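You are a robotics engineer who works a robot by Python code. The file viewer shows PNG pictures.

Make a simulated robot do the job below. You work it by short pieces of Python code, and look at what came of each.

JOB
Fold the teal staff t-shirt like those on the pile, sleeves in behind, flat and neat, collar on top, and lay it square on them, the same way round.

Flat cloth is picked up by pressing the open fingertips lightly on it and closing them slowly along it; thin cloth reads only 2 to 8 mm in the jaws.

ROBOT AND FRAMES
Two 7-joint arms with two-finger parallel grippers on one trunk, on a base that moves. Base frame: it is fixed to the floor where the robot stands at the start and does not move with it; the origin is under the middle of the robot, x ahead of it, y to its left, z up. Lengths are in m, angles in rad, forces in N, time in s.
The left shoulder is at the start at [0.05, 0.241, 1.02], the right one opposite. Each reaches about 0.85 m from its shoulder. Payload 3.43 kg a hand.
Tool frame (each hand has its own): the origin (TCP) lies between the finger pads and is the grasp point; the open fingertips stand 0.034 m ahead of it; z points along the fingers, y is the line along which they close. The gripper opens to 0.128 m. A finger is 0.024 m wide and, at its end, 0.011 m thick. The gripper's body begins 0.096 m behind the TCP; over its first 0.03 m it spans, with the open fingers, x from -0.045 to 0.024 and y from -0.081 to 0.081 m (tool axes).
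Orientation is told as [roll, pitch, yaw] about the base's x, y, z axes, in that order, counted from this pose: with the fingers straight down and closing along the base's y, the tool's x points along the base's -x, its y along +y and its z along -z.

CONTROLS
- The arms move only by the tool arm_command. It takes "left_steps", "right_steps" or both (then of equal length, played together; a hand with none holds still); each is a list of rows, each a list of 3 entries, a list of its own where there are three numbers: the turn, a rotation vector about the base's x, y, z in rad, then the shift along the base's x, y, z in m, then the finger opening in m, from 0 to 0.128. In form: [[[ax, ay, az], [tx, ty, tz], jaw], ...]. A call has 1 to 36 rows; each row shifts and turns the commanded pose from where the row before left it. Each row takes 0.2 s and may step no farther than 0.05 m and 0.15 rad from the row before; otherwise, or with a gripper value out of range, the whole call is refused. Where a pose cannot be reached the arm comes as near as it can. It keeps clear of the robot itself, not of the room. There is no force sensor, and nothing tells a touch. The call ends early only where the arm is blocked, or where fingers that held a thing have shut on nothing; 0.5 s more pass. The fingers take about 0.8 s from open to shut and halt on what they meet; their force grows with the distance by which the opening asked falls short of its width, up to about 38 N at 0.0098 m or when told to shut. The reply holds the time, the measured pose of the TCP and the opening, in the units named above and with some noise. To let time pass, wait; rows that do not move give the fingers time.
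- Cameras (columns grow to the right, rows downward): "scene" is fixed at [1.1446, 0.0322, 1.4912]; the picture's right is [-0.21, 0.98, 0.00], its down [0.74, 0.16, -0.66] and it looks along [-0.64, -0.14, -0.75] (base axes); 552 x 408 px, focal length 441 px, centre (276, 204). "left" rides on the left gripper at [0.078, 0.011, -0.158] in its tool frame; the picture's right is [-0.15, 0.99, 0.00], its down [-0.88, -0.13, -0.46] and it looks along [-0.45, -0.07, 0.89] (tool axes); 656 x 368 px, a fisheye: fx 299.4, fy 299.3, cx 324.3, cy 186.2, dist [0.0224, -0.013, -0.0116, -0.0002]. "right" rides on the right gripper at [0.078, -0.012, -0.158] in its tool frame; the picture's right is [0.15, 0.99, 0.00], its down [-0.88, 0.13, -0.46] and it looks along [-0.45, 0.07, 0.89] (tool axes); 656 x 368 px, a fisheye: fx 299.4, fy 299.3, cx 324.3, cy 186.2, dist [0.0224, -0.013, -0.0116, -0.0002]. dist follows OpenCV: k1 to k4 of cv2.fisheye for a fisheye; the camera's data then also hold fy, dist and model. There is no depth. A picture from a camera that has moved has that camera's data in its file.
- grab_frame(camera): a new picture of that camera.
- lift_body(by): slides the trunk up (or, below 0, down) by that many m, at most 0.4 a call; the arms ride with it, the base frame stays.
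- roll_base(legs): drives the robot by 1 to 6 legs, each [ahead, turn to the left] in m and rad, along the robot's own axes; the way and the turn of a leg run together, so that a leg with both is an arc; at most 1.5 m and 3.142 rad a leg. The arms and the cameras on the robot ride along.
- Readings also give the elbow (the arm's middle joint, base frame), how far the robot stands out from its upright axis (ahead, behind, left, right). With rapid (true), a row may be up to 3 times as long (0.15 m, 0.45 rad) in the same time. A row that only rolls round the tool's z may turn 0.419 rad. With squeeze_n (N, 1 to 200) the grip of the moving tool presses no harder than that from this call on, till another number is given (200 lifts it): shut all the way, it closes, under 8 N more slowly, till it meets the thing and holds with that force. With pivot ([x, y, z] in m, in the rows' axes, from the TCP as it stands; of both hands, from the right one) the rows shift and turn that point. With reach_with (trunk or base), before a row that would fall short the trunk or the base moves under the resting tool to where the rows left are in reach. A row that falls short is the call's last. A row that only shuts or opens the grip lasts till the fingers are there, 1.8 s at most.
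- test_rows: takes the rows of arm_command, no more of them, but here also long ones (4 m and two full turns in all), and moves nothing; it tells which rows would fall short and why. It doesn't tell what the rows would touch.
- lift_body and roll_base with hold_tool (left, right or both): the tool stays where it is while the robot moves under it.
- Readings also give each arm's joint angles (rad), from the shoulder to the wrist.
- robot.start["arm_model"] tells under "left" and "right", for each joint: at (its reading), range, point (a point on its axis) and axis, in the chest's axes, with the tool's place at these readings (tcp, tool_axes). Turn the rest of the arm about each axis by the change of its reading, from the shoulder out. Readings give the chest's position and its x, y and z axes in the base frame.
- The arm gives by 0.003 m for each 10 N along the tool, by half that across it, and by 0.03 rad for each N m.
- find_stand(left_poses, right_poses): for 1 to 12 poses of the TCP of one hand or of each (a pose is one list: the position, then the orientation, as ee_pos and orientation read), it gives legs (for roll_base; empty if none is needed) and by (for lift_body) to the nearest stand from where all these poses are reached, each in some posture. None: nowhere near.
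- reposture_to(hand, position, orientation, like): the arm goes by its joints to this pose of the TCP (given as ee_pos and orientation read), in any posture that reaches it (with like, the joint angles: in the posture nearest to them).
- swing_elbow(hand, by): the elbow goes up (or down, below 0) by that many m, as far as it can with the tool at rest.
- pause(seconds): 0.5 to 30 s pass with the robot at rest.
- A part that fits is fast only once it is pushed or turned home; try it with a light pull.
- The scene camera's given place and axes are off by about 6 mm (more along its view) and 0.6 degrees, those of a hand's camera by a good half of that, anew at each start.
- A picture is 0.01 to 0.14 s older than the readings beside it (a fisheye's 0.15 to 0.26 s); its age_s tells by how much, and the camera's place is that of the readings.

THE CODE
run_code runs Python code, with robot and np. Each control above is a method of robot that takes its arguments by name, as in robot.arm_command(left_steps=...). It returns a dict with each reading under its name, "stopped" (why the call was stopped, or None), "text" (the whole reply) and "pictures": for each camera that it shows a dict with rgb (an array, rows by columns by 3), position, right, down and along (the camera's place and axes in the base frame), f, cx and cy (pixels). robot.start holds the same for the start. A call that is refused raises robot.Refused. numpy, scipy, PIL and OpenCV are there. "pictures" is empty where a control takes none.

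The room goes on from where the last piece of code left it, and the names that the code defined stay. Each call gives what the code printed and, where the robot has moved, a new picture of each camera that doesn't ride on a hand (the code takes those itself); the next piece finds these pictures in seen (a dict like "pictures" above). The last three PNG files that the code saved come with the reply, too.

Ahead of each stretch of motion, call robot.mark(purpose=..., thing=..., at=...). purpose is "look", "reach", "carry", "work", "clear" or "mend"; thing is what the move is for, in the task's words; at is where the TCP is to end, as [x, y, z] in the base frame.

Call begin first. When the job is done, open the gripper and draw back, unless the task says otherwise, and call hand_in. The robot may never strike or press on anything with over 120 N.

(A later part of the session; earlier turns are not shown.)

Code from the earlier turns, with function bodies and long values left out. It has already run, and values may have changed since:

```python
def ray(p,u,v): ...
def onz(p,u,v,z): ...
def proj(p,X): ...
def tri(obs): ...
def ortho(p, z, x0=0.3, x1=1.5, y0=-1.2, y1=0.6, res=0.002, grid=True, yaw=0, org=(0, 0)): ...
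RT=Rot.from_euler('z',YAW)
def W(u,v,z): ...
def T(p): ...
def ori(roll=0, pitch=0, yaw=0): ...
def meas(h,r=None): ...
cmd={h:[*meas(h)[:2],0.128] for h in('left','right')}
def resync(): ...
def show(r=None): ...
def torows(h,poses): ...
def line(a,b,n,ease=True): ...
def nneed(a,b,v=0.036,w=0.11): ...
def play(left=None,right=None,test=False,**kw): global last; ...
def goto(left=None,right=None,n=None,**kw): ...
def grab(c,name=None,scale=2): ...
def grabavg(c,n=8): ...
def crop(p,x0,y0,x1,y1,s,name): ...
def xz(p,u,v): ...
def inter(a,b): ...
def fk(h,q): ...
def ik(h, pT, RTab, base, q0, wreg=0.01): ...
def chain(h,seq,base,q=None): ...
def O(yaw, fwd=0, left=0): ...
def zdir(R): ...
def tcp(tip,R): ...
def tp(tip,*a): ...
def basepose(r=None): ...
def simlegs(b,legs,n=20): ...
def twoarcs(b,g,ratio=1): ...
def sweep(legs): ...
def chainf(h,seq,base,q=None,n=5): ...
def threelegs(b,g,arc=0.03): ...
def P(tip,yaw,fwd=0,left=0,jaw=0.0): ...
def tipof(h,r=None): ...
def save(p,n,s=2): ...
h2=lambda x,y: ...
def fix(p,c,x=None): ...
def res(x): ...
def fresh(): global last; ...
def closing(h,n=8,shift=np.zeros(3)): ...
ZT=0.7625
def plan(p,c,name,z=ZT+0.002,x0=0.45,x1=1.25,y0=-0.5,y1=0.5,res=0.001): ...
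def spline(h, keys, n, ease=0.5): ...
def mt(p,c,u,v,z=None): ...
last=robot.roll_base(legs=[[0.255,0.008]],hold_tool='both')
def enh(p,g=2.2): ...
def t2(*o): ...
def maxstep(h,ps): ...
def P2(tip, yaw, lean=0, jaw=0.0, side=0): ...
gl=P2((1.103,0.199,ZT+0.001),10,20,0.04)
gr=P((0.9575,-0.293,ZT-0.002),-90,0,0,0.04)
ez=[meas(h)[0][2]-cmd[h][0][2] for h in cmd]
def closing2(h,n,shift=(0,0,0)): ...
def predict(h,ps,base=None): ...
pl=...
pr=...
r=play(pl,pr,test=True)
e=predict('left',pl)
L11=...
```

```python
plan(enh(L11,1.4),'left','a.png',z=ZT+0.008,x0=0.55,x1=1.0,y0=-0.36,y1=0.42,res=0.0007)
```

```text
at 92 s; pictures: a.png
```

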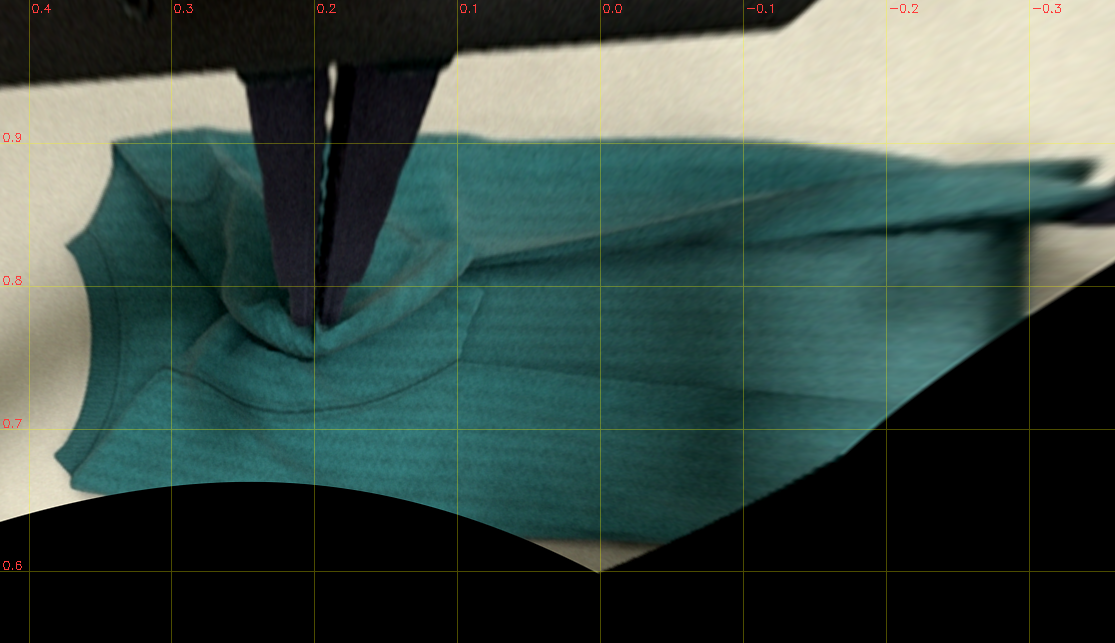

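```python
pl=[P2((0.757,0.203,ZT+0.030),4,15,0.0),P2((0.755,0.203,ZT+0.028),4,14,0.025),P2((0.753,0.203,ZT+0.028),4,14,0.05),P2((0.750,0.203,ZT+0.030),4,13,0.06),P2((0.745,0.203,ZT+0.036),4,12,0.06)]
pr=[P((0.834,-0.292,ZT+0.027),-90,34,0,0.0),P((0.833,-0.292,ZT+0.027),-90,34,0,0.02),P((0.832,-0.292,ZT+0.030),-90,34,0,0.035),P((0.829,-0.292,ZT+0.033),-90,33,0,0.035),P((0.823,-0.292,ZT+0.04),-90,31,0,0.035)]
pl+=spline(pl[-1],[P2((0.75,0.203,ZT+0.085),2,6,0.06),P2((0.79,0.205,ZT+0.10),0,0,0.06)],5)
pr+=spline(pr[-1],[P((0.825,-0.288,ZT+0.075),-90,24,0,0.03),P((0.86,-0.28,ZT+0.085),-90,15,0,0.02)],5)
r=play(pl,pr,test=True);e=predict('left',pl);print(maxstep('left',pl),maxstep('right',pr))
if 'every row' in r['text'] and e[:,1].max()<0.452:
    robot.mark(purpose='clear',thing='far flap of the teal staff t-shirt',at=pl[-1][0].tolist())
    play(pl,pr);show()
    S11=grab('scene');L11=grab('left');R11=grab('right')
    save(enh(R11,1.3),'a.png');save(enh(L11,1.6),'b.png');crop(enh(S11,1.6),40,170,460,408,3,'c.png')
```

```text
every row is in reach
left max err 0.0 elbow min [0.507 0.406 1.06 ] max [0.567 0.439 1.113] q [ 2.25  1.08 -2.01  1.95 -1.23  1.61 -2.34]
(np.float64(0.023), np.float64(0.056)) (np.float64(0.02), np.float64(0.071))
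left T [0.7906 0.2045 0.8963] rpy [ 0.1  0.2 -0.1] gap 0.0595 err [ 0.0005 -0.0007 -0.0002] elbow [0.57 0.4  1.12] q [2.265, 1.079, -2.04, 1.951, -1.223, 1.607, -2.347]
right T [ 0.8508 -0.2795  0.8801] rpy [ 14.9  -0.3 -89.9] gap 0.0199 err [-0.0003  0.0005 -0.0002] elbow [ 0.64 -0.53  1.16] q [2.222, 0.73, -2.054, 1.993, -1.389, 1.267, -0.403]
base [ 0.391 -0.102] 0.6 chest [0.3623, -0.1782, 1.0191] out [0.5, 0.28, 0.58, 0.5] clock 94.6 stopped None
at 95 s; pictures: scene, a.png, b.png, c.png
```

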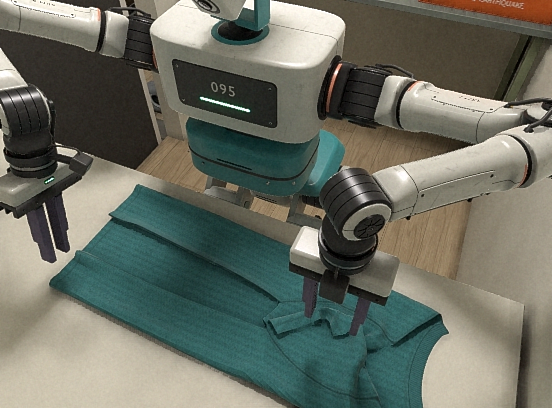

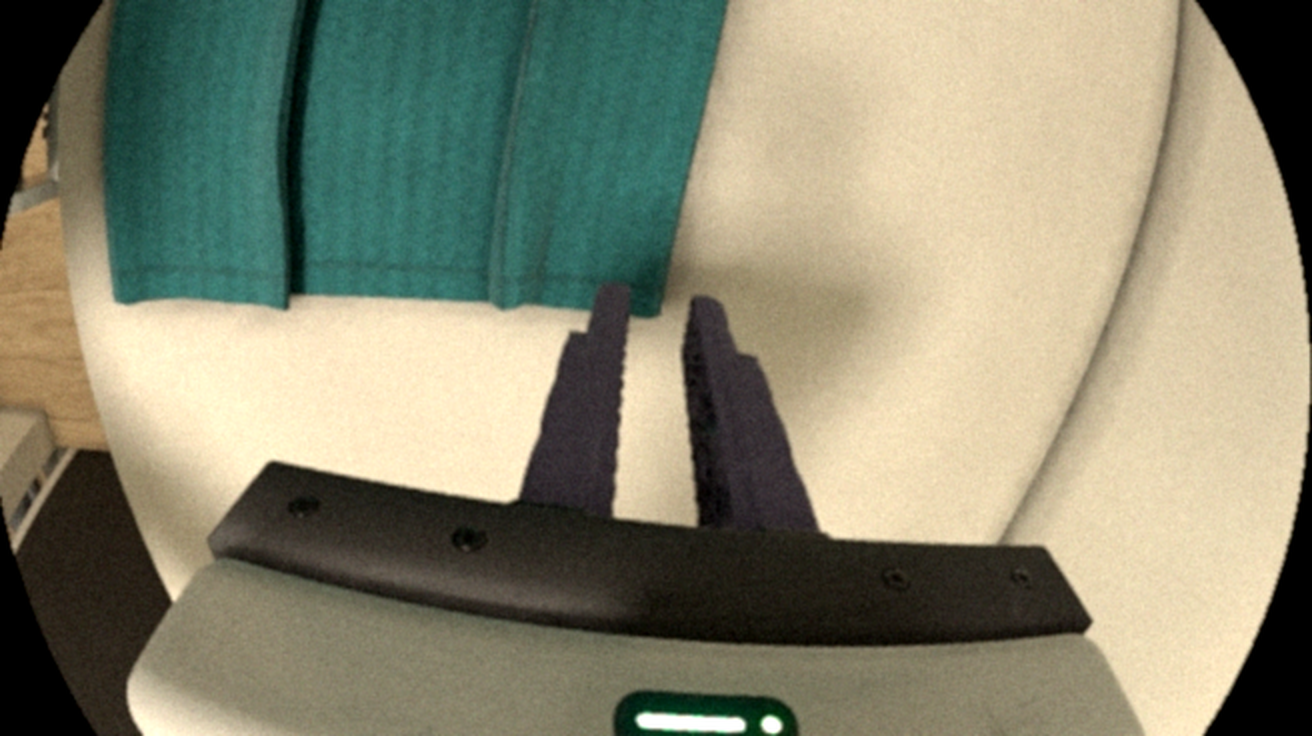

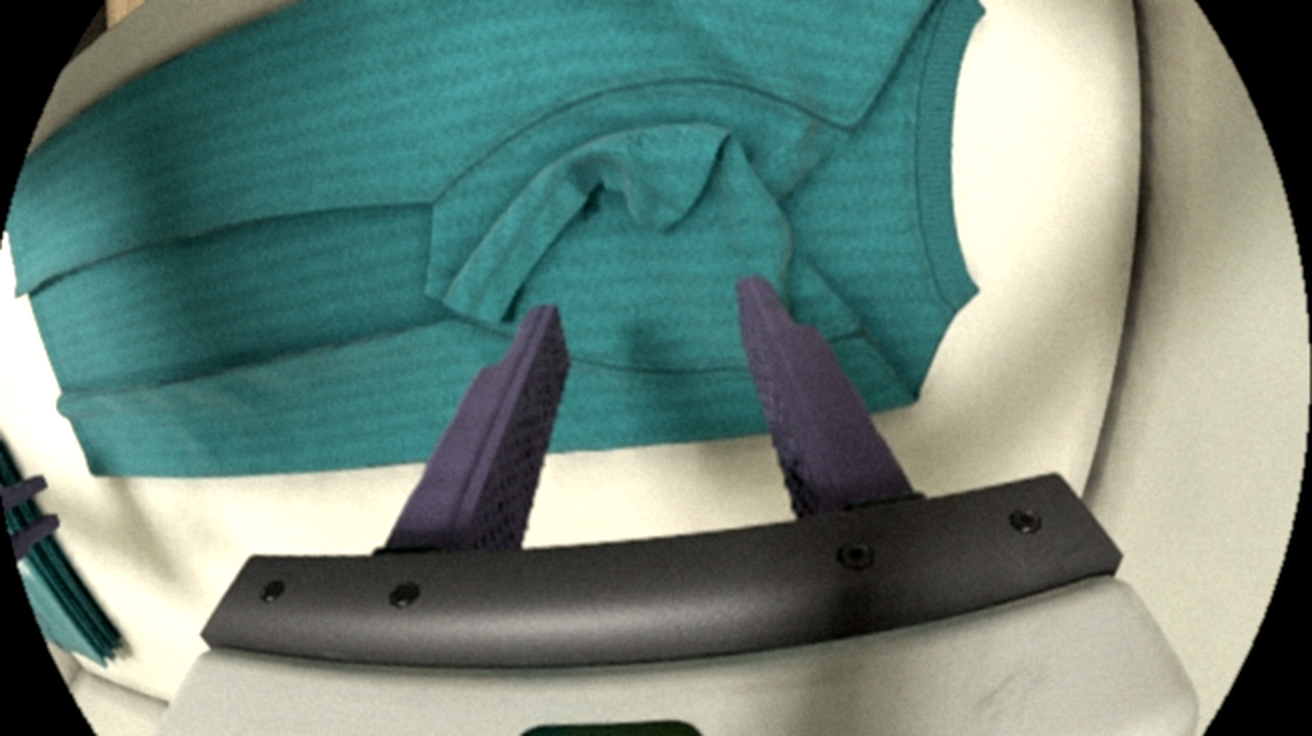

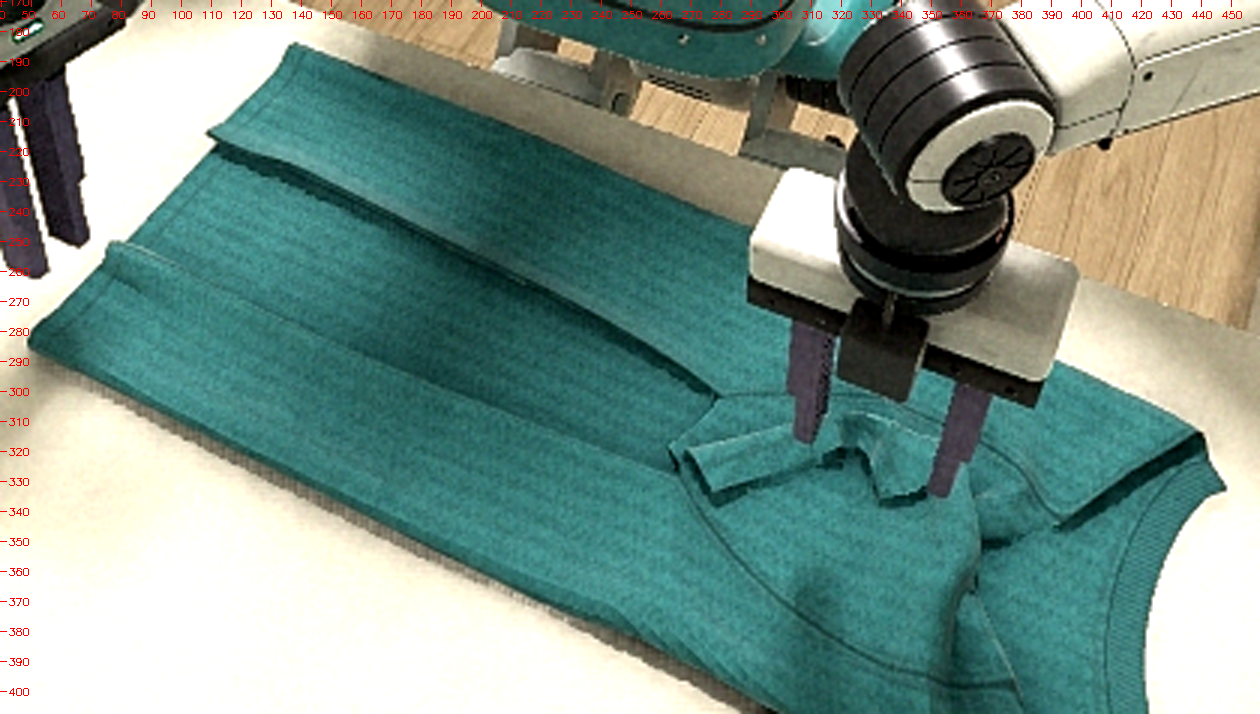

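```python
Sf=fix(S11,'scene');Lf=fix(L11,'left')
t2((Sf,334,338),(Lf,*h2(668,230)))
t2((Sf,278,334),(Lf,*h2(505,320)))
t2((Sf,268,320),(Lf,*h2(445,300)))
t2((Sf,322,319),(Lf,*h2(598,185)))
t2((Sf,322,308),(Lf,*h2(622,133)))
t2((Sf,366,347),(Lf,*h2(790,245)))
t2((Sf,378,398),(Lf,*h2(863,333)))
t2((Sf,392,343),(Lf,*h2(855,127)))
t2((Sf,439,314),(Lf,*h2(942,0)))
plan(enh(L11,1.6),'left','a.png',z=ZT+0.015,x0=0.65,x1=0.95,y0=0.0,y1=0.42,res=0.0005)
```

```text
[0.78   0.2122] h 0.0145 [0.0002, 0.0002]
[0.8123 0.1241] h 0.016 [0.0006, 0.0006]
[0.7961 0.0972] h 0.0175 [0.0005, 0.0005]
[0.7542 0.1824] h 0.0118 [0.0005, 0.0005]
[0.7329 0.1861] h 0.0103 [0.0116, 0.0116]
[0.7868 0.2648] h 0.0418 [0.0009, 0.0009]
[0.8455 0.3054] h 0.0159 [0.0003, 0.0003]
[0.7426 0.3068] h 0.0035 [0.0022, 0.0022]
[0.6769 0.3584] h 0.0252 [0.0076, 0.0076]
at 95 s; pictures: a.png
```

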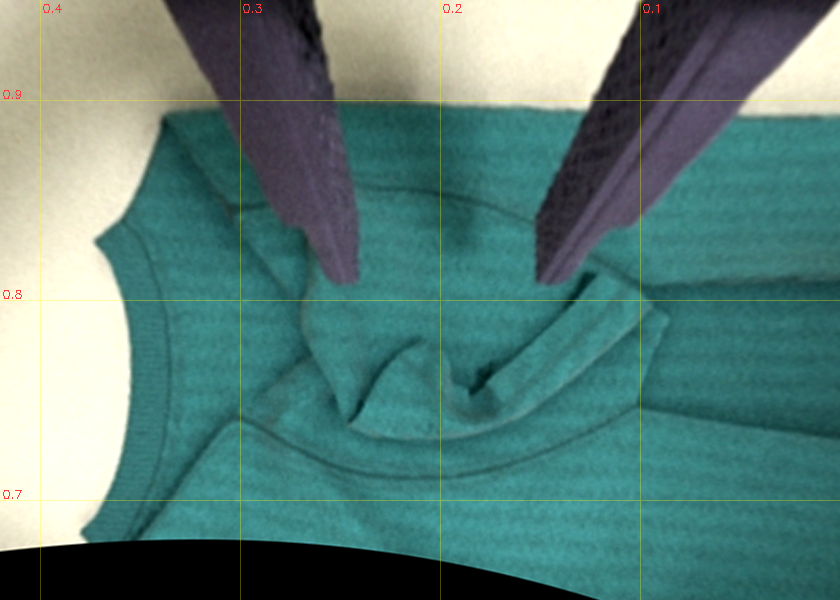

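```python
pl=spline('left',[P2((0.835,0.187,ZT+0.055),0,0,0.06),P2((0.836,0.182,ZT+0.014),0,0,0.06)],5)
pl+=spline(pl[-1],[P2((0.79,0.182,ZT+0.010),0,0,0.06),P2((0.74,0.180,ZT+0.010),0,0,0.06),P2((0.69,0.178,ZT+0.011),0,-3,0.06)],10,0.3)
pl+=spline(pl[-1],[P2((0.69,0.18,ZT+0.06),0,-3,0.06),P2((0.73,0.19,ZT+0.09),0,0,0.06)],4)
r=play(pl,test=True);e=predict('left',pl);print(maxstep('left',pl))
if 'every row' in r['text'] and e[:,1].max()<0.452:
    robot.mark(purpose='work',thing='smooth the far sleeve of the teal staff t-shirt',at=pl[-1][0].tolist())
    play(pl);show()
    S11=grab('scene');L11=grab('left')
    save(enh(L11,1.6),'b.png');crop(enh(S11,1.6),230,250,460,408,5,'c.png');plan(enh(S11,1.4),'scene','a.png',z=ZT+0.008,x0=0.55,x1=1.0,y0=-0.36,y1=0.42,res=0.0007)
```

```text
every row is in reach
left max err 0.0 elbow min [0.533 0.379 1.079] max [0.617 0.427 1.118] q [ 2.3   1.19 -2.01  2.2  -1.22  1.62 -2.2 ]
(np.float64(0.031), np.float64(0.03))
left T [0.7303 0.1901 0.8864] rpy [ 0.1  0.4 -0.2] gap 0.0595 err [ 0.0003  0.0001 -0.0001] elbow [0.54 0.42 1.1 ] q [2.342, 1.187, -2.061, 2.196, -1.211, 1.611, -2.204]
right T [ 0.8509 -0.2803  0.8803] rpy [ 14.9   0.2 -89.9] gap 0.0199 err [-0.0003 -0.0003 -0.    ] elbow [ 0.64 -0.54  1.16] q [2.222, 0.738, -2.054, 1.995, -1.388, 1.264, -0.408]
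base [ 0.391 -0.102] 0.6 chest [0.3626, -0.1783, 1.0191] out [0.5, 0.28, 0.59, 0.51] clock 98.7 stopped None
at 99 s; pictures: scene, b.png, c.png, a.png
```

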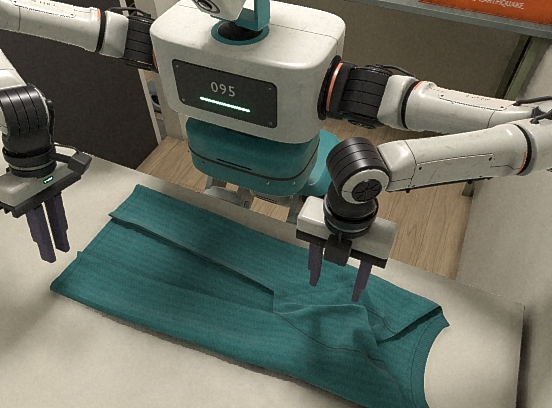

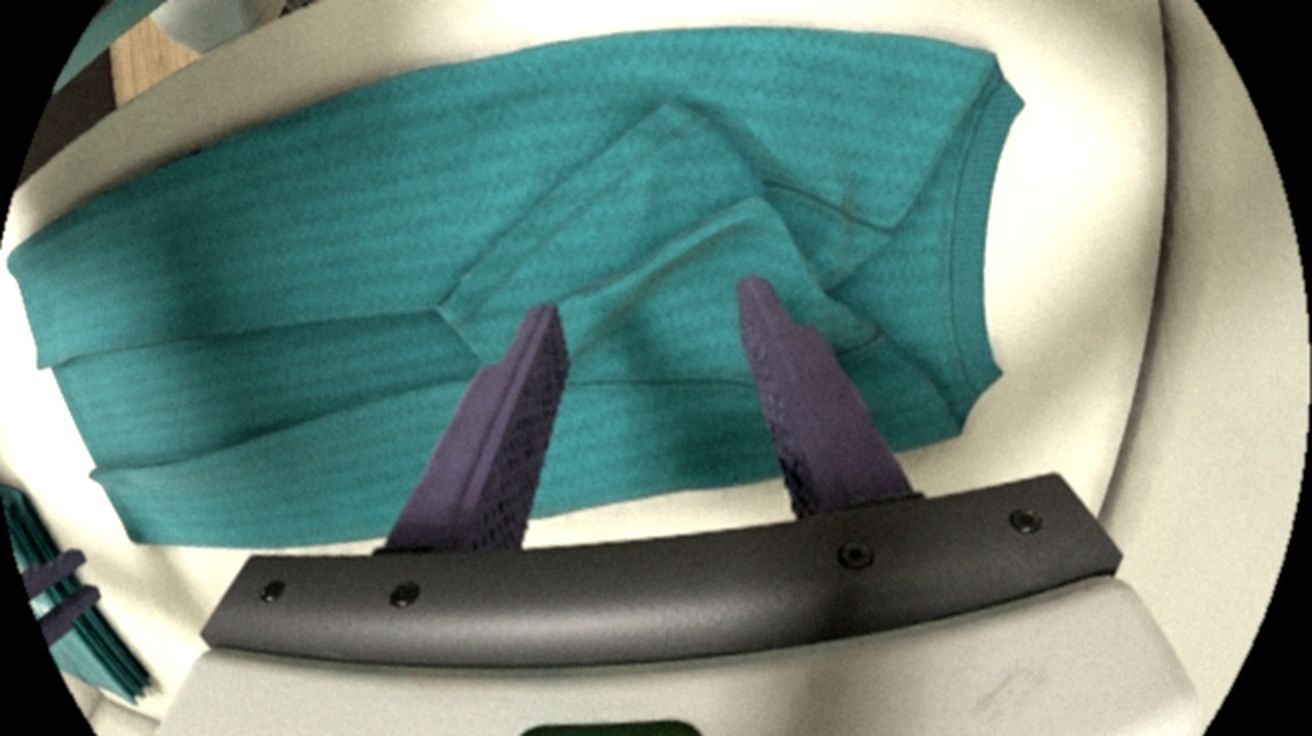

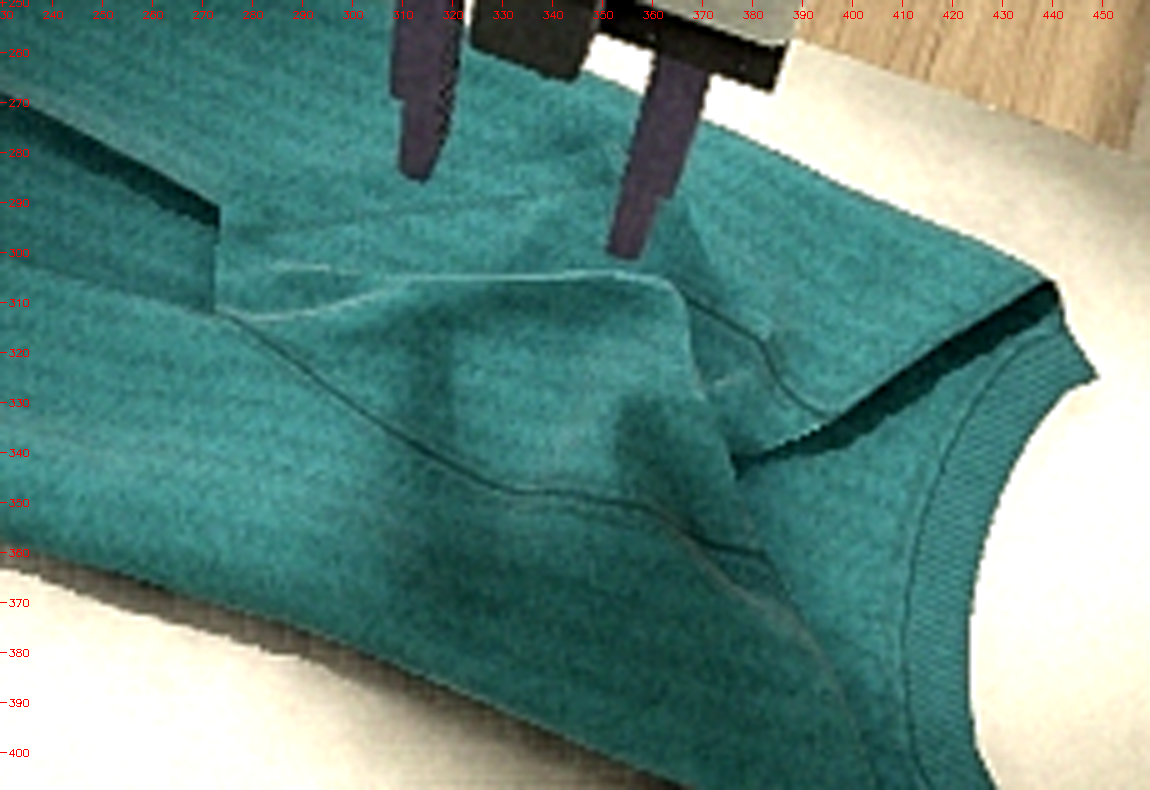

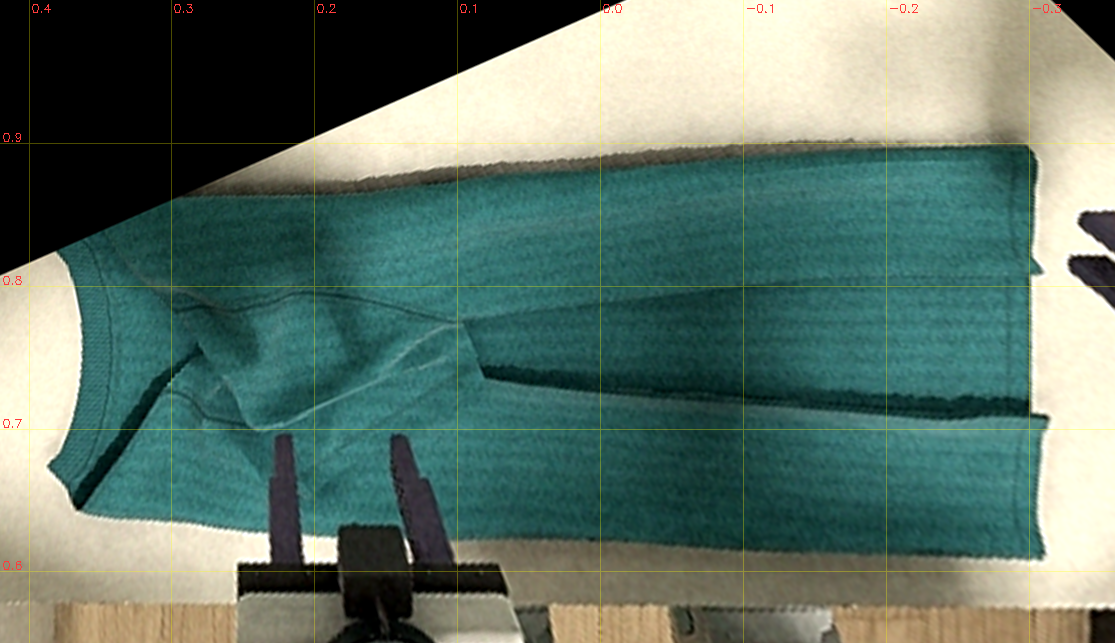

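```python
pl=spline('left',[P2((0.795,0.195,ZT+0.06),0,0,0.12),P2((0.810,0.195,ZT+0.02),0,0,0.12),P2((0.811,0.195,ZT+0.0045),0,0,0.12)],8)
robot.mark(purpose='mend',thing='far fold of the teal staff t-shirt',at=pl[-1][0].tolist())
play(pl);show();print(tipof('left')-[0,0,ZT])
S11=grab('scene');L11=grab('left')
save(enh(L11,1.6),'b.png');plan(enh(S11,1.4),'scene','a.png',z=ZT+0.008,x0=0.55,x1=1.0,y0=-0.36,y1=0.42,res=0.0007)
```

```text
left T [0.8111 0.1949 0.8011] rpy [ 0.2  0.  -0.2] gap 0.1198 err [ 0.0001 -0.0001  0.0001] elbow [0.6 0.4 1.1] q [2.087, 1.023, -2.15, 1.95, -1.374, 1.361, -2.321]
right T [ 0.851  -0.2804  0.8804] rpy [ 14.9   0.2 -89.9] gap 0.0199 err [-0.0003 -0.0004  0.0001] elbow [ 0.64 -0.54  1.16] q [2.222, 0.738, -2.053, 1.995, -1.386, 1.264, -0.408]
base [ 0.391 -0.102] 0.6 chest [0.3624, -0.1783, 1.0186] out [0.5, 0.28, 0.57, 0.51] clock 100.7 stopped None
[0.81108228 0.19497285 0.00460015]
at 101 s; pictures: scene, b.png, a.png
```

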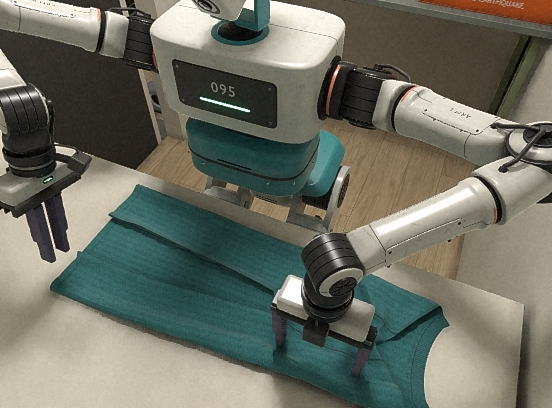

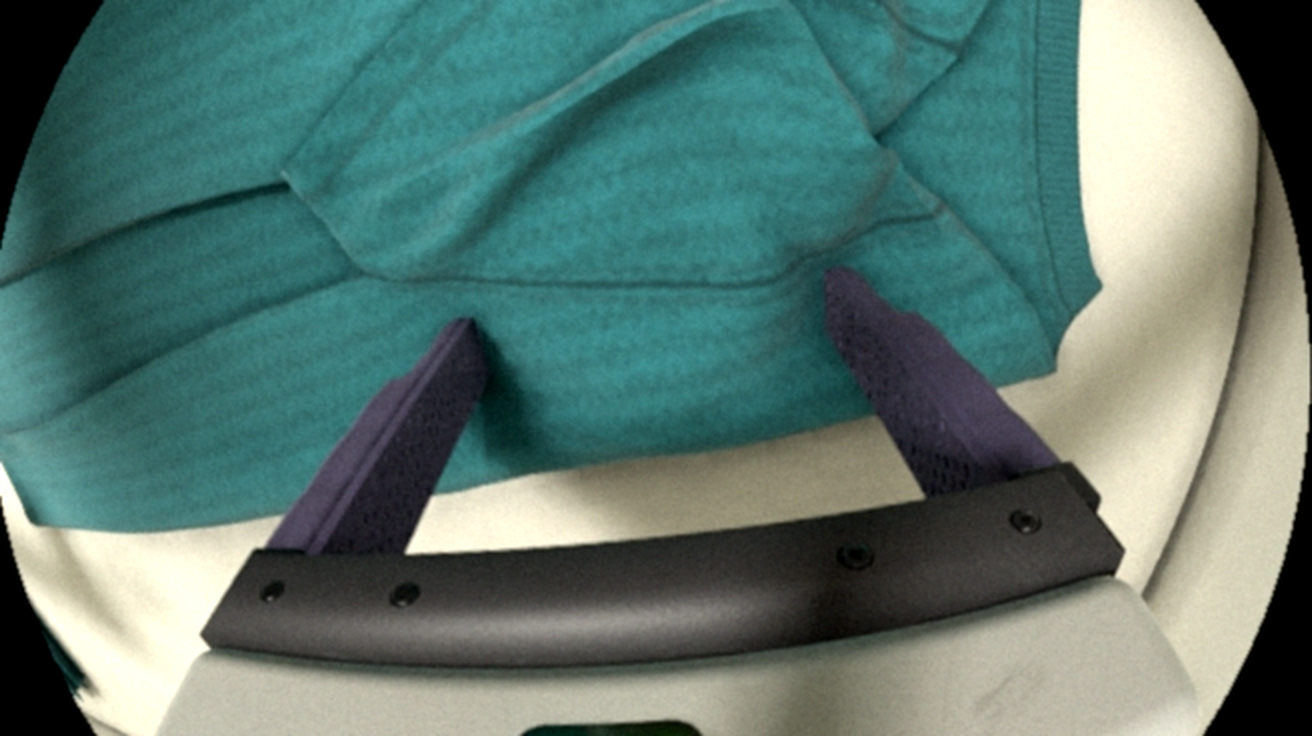

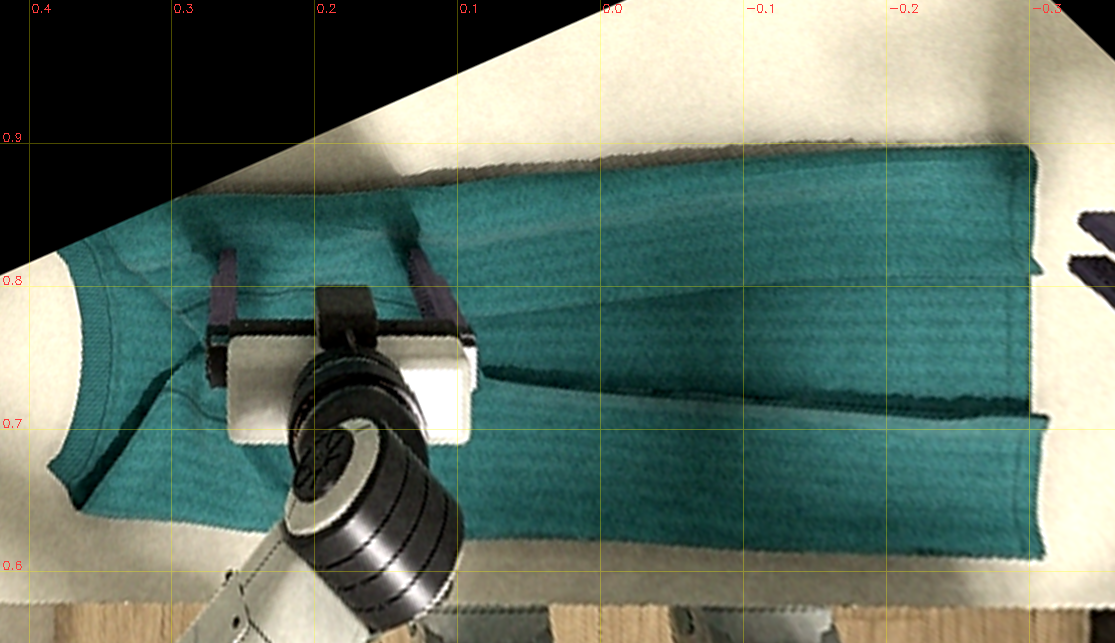

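```python
pl=spline('left',[P2((0.842,0.195,ZT+0.0035),0,0,0.12)],4,0.3)
robot.mark(purpose='mend',thing='far fold of the teal staff t-shirt',at=pl[-1][0].tolist())
play(pl);show();print(tipof('left')-[0,0,ZT])
S11=grab('scene');L11=grab('left')
save(enh(L11,1.6),'b.png');plan(enh(S11,1.4),'scene','a.png',z=ZT+0.008,x0=0.55,x1=1.0,y0=-0.36,y1=0.42,res=0.0007)
```

```text
left T [0.8418 0.1944 0.8009] rpy [ 0.1  0.2 -0.2] gap 0.1198 err [-0.0003 -0.0005  0.0009] elbow [0.62 0.38 1.1 ] q [2.04, 0.951, -2.126, 1.817, -1.346, 1.356, -2.384]
right T [ 0.8509 -0.2804  0.8804] rpy [ 14.9   0.2 -89.9] gap 0.0199 err [-0.0004 -0.0004  0.0001] elbow [ 0.64 -0.54  1.16] q [2.222, 0.738, -2.053, 1.995, -1.386, 1.264, -0.408]
base [ 0.391 -0.102] 0.6 chest [0.3623, -0.1784, 1.0185] out [0.5, 0.28, 0.56, 0.51] clock 101.9 stopped None
[0.84169453 0.19450636 0.00440022]
at 102 s; pictures: scene, b.png, a.png
```

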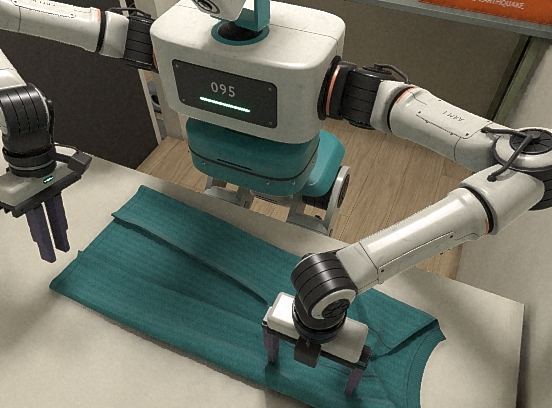

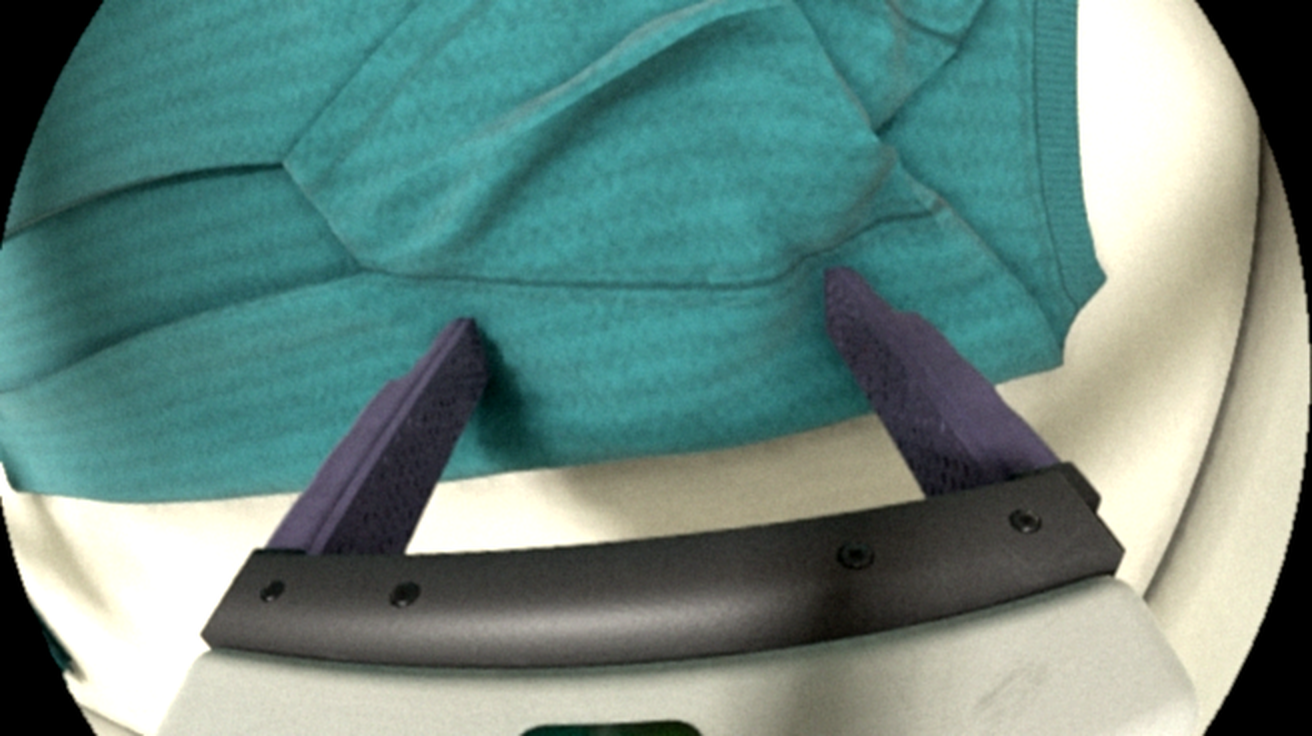

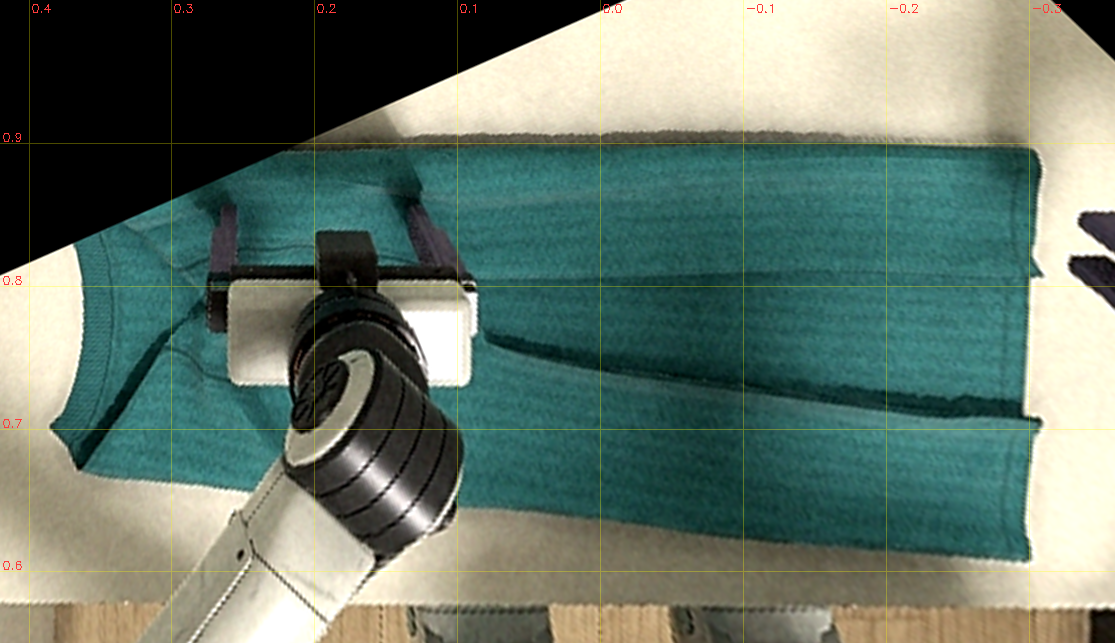

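```python
pr=spline('right',[P((0.75,-0.10,ZT+0.075),-90,5,15,0.0),P((0.69,0.09,ZT+0.055),-90,0,30,0.0),P((0.683,0.175,ZT+0.025),-90,0,35,0.0)],15)
pr+=spline(pr[-1],[P((0.683,0.178,ZT+0.0075),-90,0,35,0.0)],3)
r=play(right=pr,test=True);predict('right',pr);print(maxstep('right',pr))
if 'every row' in r['text']:
    robot.mark(purpose='mend',thing='hold the teal staff t-shirt down',at=pr[-1][0].tolist())
    play(right=pr);show()
    save(grab('scene'),'a.png');save(enh(grab('right'),1.4),'b.png')
```

```text
every row is in reach
right max err 0.0 elbow min [ 0.646 -0.531  1.057] max [ 0.742 -0.264  1.16 ] q [ 1.71 -0.18 -1.76  1.67 -1.68  0.76  0.38]
(np.float64(0.054), np.float64(0.081))
Traceback (most recent call last):
  File "code49", line 7, in <module>
    play(right=pr);show()
    ~~~~^^^^^^^^^^
  File "code5", line 45, in play
    r=robot.arm_command(**{h+'_steps':torows(h,P[h][i:i+36]) for h in P},**kw)
Refused: row 7 steps farther than a row can; nothing moved
at 102 s; pictures: scene
```

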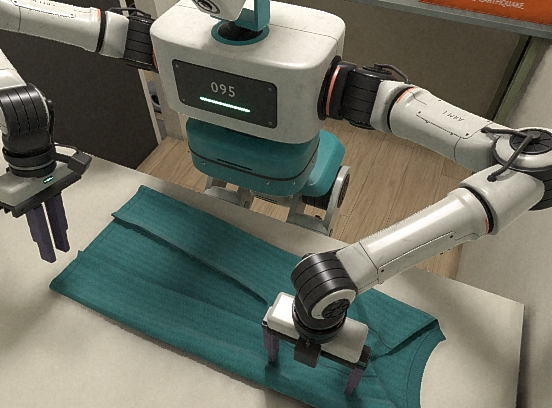

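```python
_spline=spline
def spline(h,keys,n,ease=0.5):
    a=cmd[h] if isinstance(h,str) else h
    while True:
        out=_spline(h,keys,n,ease);Q=[a]+out
        if max(np.linalg.norm(x[0]-y[0]) for x,y in zip(Q,Q[1:]))<0.049 and max((x[1]*y[1].inv()).magnitude() for x,y in zip(Q,Q[1:]))<0.147: return out
        n+=1
pr=spline('right',[P((0.77,-0.13,ZT+0.075),-90,6,14,0.0),P((0.70,0.05,ZT+0.06),-90,0,28,0.0),P((0.683,0.175,ZT+0.025),-90,0,35,0.0)],13)
pr+=spline(pr[-1],[P((0.683,0.178,ZT+0.0075),-90,0,35,0.0)],3)
robot.mark(purpose='mend',thing='hold the teal staff t-shirt down',at=pr[-1][0].tolist())
play(right=pr);show()
save(grab('scene'),'a.png');save(enh(grab('right'),1.4),'b.png')
```

```text
left T [0.8419 0.1943 0.801 ] rpy [ 0.1  0.1 -0.2] gap 0.1198 err [-0.0002 -0.0007  0.001 ] elbow [0.62 0.38 1.1 ] q [2.04, 0.951, -2.126, 1.817, -1.347, 1.354, -2.384]
right T [0.6831 0.1586 0.799 ] rpy [  0.   35.1 -90. ] gap 0.0 err [0.0001 0.0001 0.0011] elbow [ 0.73 -0.25  1.11] q [1.902, -0.236, -1.904, 1.67, -1.499, 0.559, 0.38]
base [ 0.391 -0.102] 0.6 chest [0.3622, -0.1785, 1.0192] out [0.5, 0.28, 0.56, 0.3] clock 106.4 stopped None
at 106 s; pictures: scene, a.png, b.png
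```

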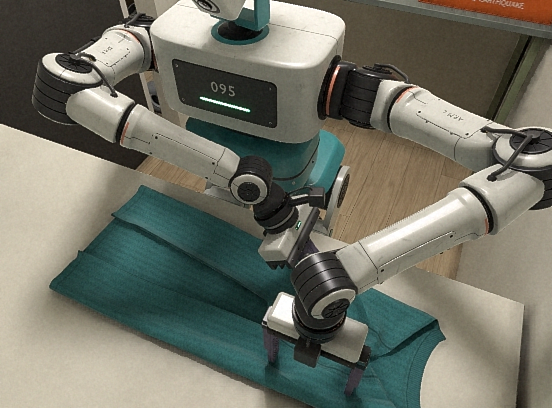

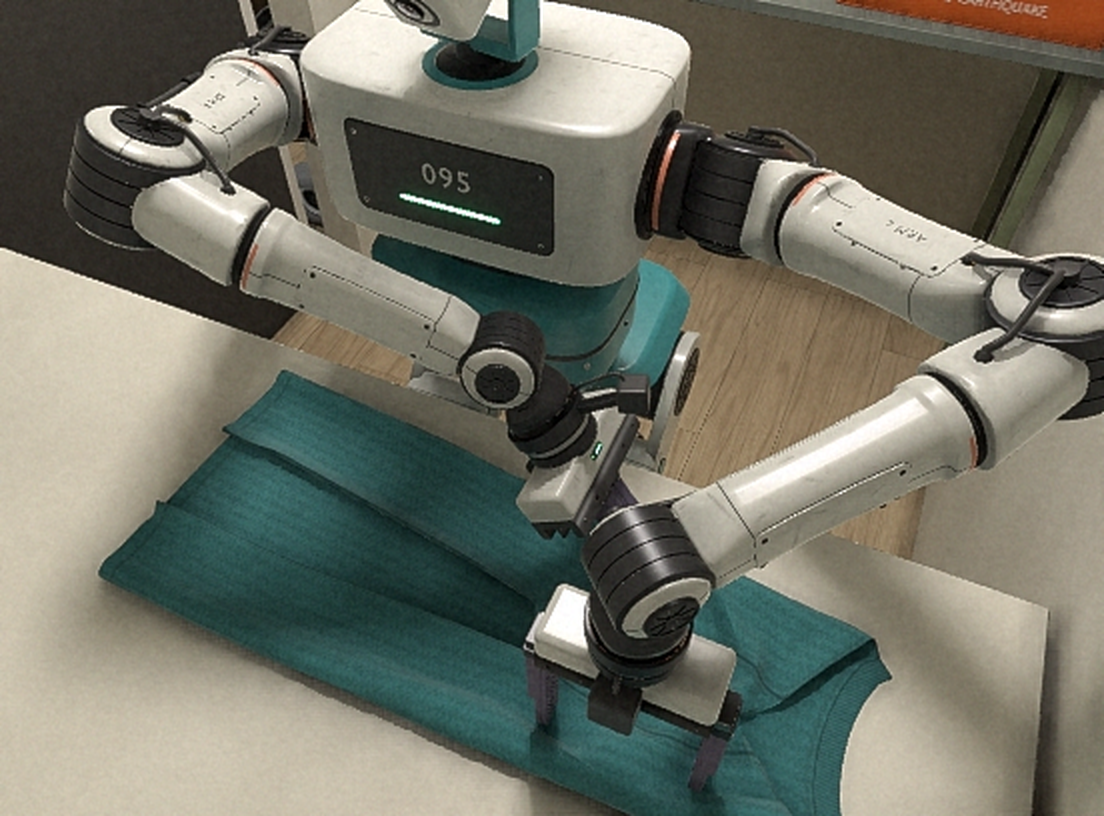

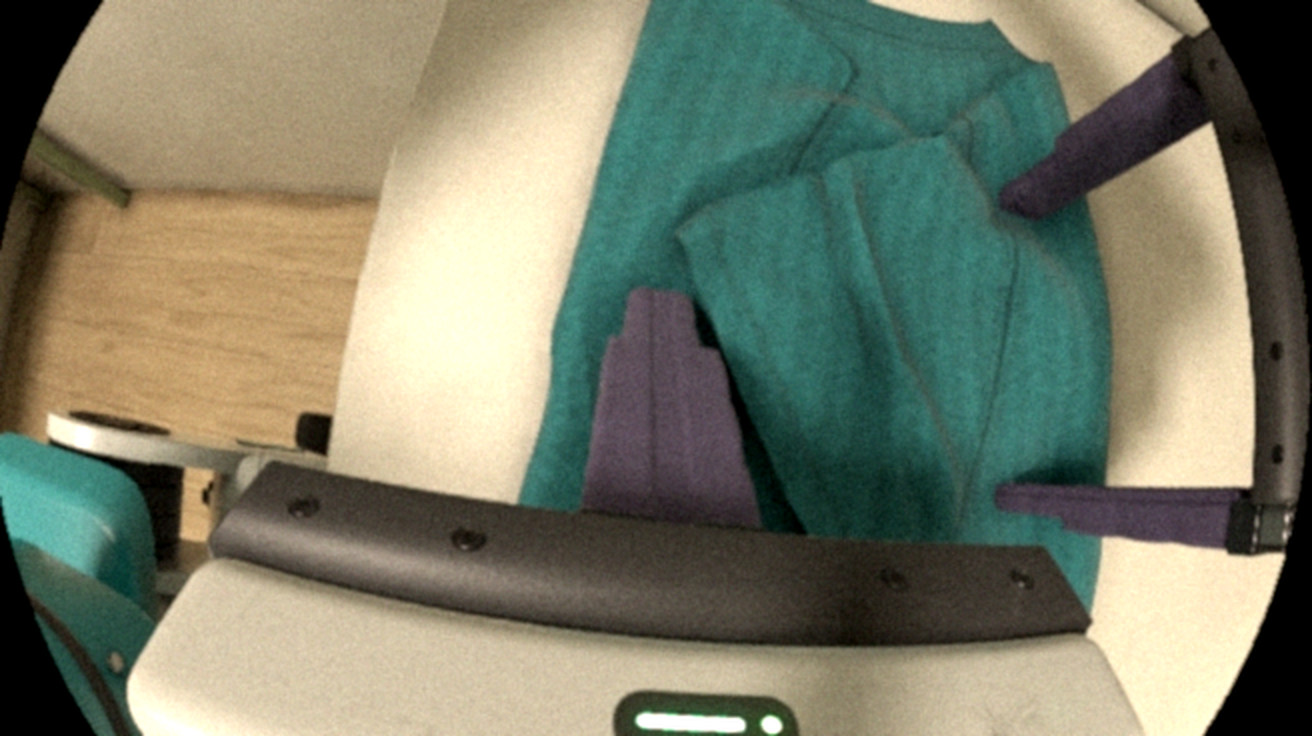

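```python
pr=[P((0.683,0.178,ZT+0.005),-90,0,35,0.0)]
pl=[cmd['left']]+spline('left',[P2((0.872,0.195,ZT+0.0042),0,0,0.12)],4,0.3)
robot.mark(purpose='mend',thing='far fold of the teal staff t-shirt',at=pl[-1][0].tolist())
play(pl,pr);show();print(tipof('left')-[0,0,ZT])
S11=grab('scene');L11=grab('left');R11=grab('right')
save(enh(L11,1.6),'b.png');plan(enh(S11,1.4),'scene','a.png',z=ZT+0.008,x0=0.55,x1=1.0,y0=-0.36,y1=0.42,res=0.0007);plan(enh(R11,1.4),'right','c.png',z=ZT+0.008,x0=0.55,x1=1.0,y0=-0.0,y1=0.42,res=0.0007)
```

```text
left T [0.8724 0.1951 0.8004] rpy [ 0.2  0.  -0.2] gap 0.1198 err [ 0.0004  0.     -0.0003] elbow [0.63 0.37 1.1 ] q [1.993, 0.881, -2.101, 1.682, -1.326, 1.354, -2.445]
right T [0.6831 0.1586 0.7986] rpy [  0.1  35.3 -89.9] gap 0.0 err [0.0001 0.0001 0.0032] elbow [ 0.73 -0.25  1.11] q [1.901, -0.236, -1.906, 1.672, -1.506, 0.555, 0.387]
base [ 0.391 -0.102] 0.6 chest [0.3622, -0.1786, 1.0191] out [0.53, 0.28, 0.54, 0.3] clock 108.5 stopped None
[0.8723878  0.19520478 0.00390015]
at 109 s; pictures: scene, b.png, a.png, c.png
```

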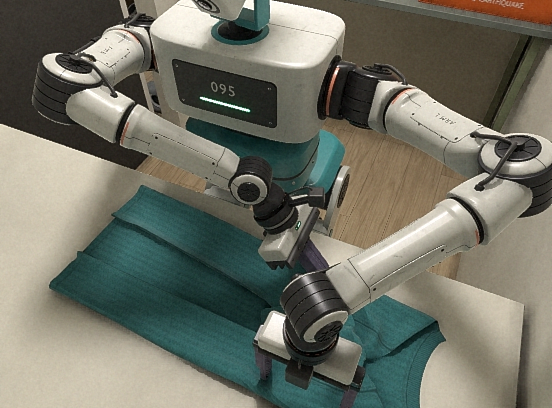

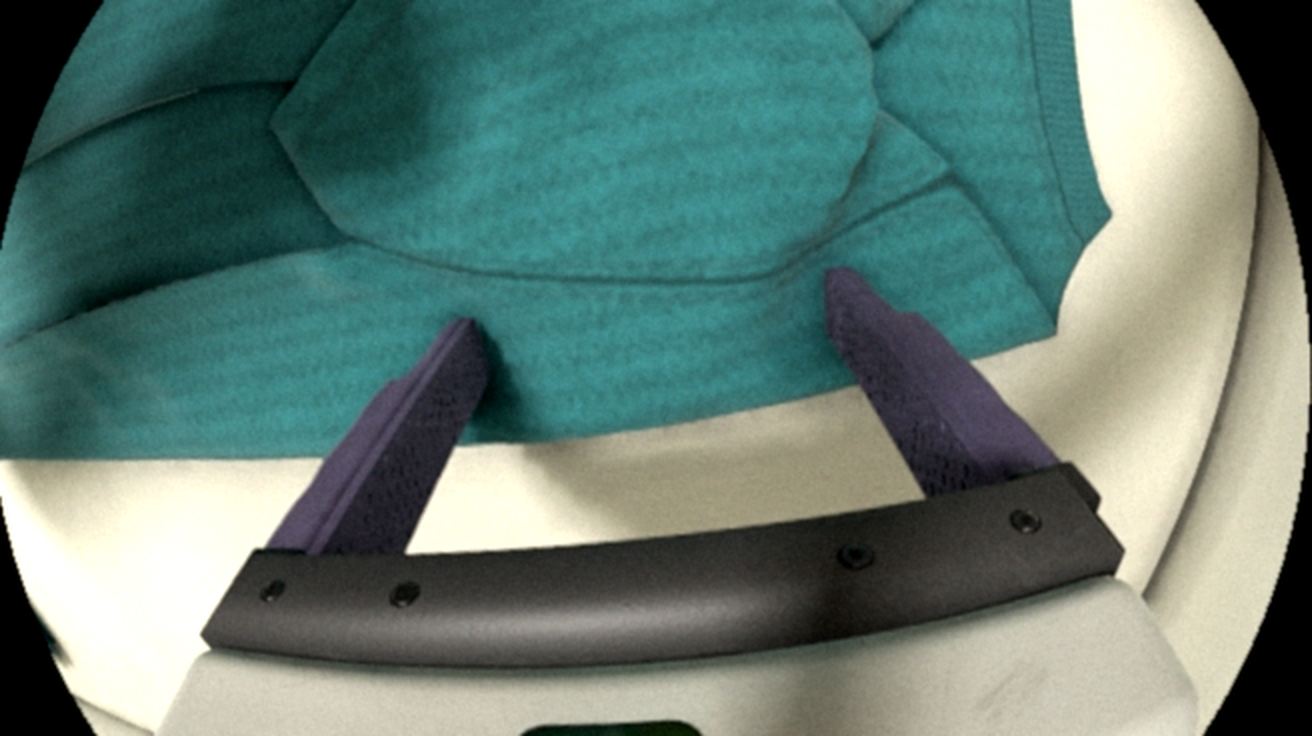

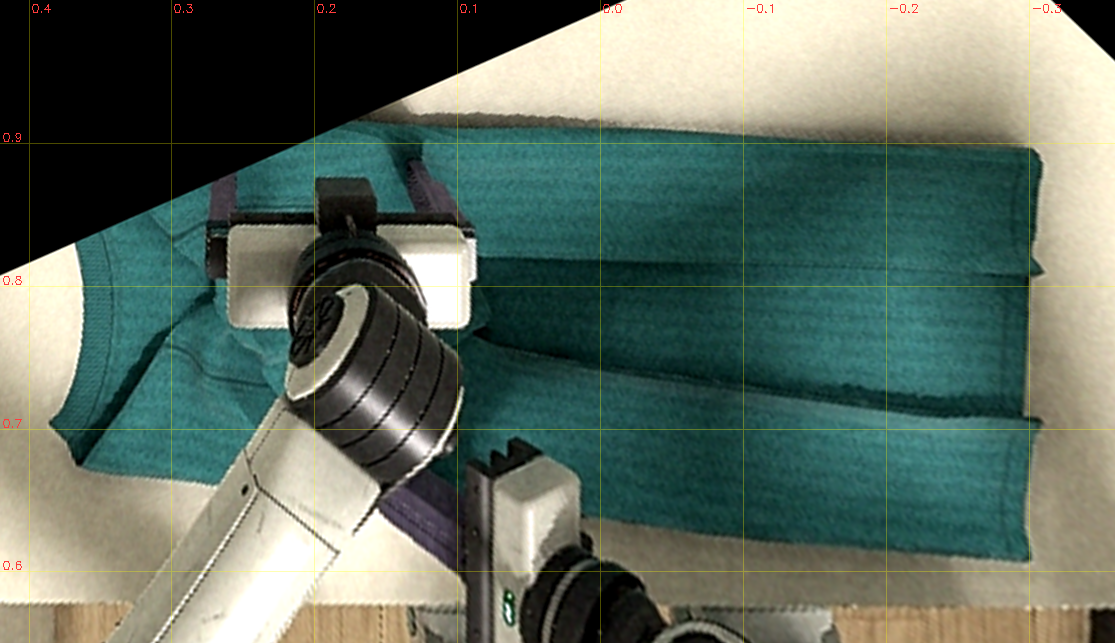

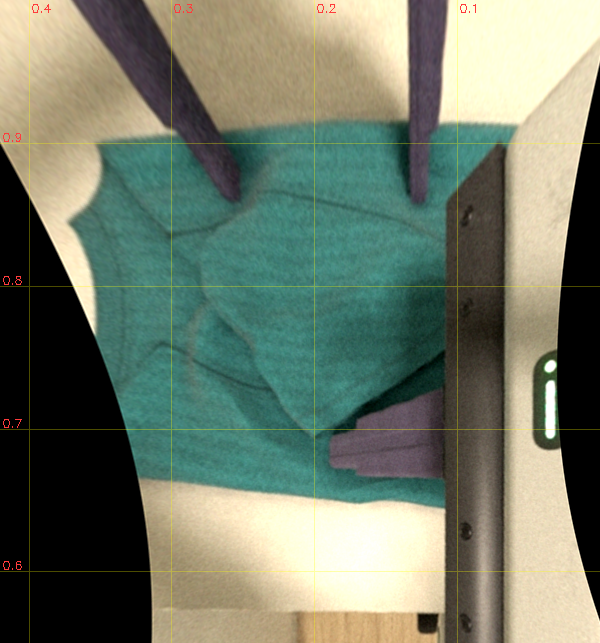

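```python
pl=spline('left',[P2((0.893,0.195,ZT+0.0038),-8,0,0.12)],3,0.3)
pl+=[P2((0.893,0.195,ZT+0.002),-8,0,0.12),P2((0.893,0.195,ZT+0.0005),-8,0,0.12)]
pr=[cmd['right']]*5+spline('right',[P((0.688,0.20,ZT+0.04),-90,0,37,0.0),P((0.705,0.275,ZT+0.04),-90,0,41,0.0),P((0.717,0.312,ZT+0.022),-90,0,42,0.0)],8)
pr+=spline(pr[-1],[P((0.717,0.313,ZT+0.0105),-90,0,42,0.0)],2)
r=play(pl,pr,test=True);predict('right',pr)
if 'every row' in r['text']:
    robot.mark(purpose='mend',thing='shoulder folds of the teal staff t-shirt',at=pr[-1][0].tolist())
    play(pl,pr);show()
    S11=grab('scene');R11=grab('right')
    save(S11,'a.png');save(enh(R11,1.4),'b.png');plan(enh(R11,1.4),'right','c.png',z=ZT+0.008,x0=0.55,x1=1.0,y0=-0.0,y1=0.45,res=0.0007)
```

```text
right hand would fall short: row 9, 10, 11, 12, 13 (row 9: the arm would meet the robot's body; short by 0.01 m and 0.017 rad; no clear posture reaches the last pose from here; with reach_with the robot looks for a place from which the rows are in reach)
right max err 0.0309 elbow min [ 0.719 -0.252  0.965] max [ 0.726 -0.209  1.115] q [ 1.38 -0.37 -1.57  1.26 -1.83  0.79  0.1 ]
at 109 s; pictures: scene
```

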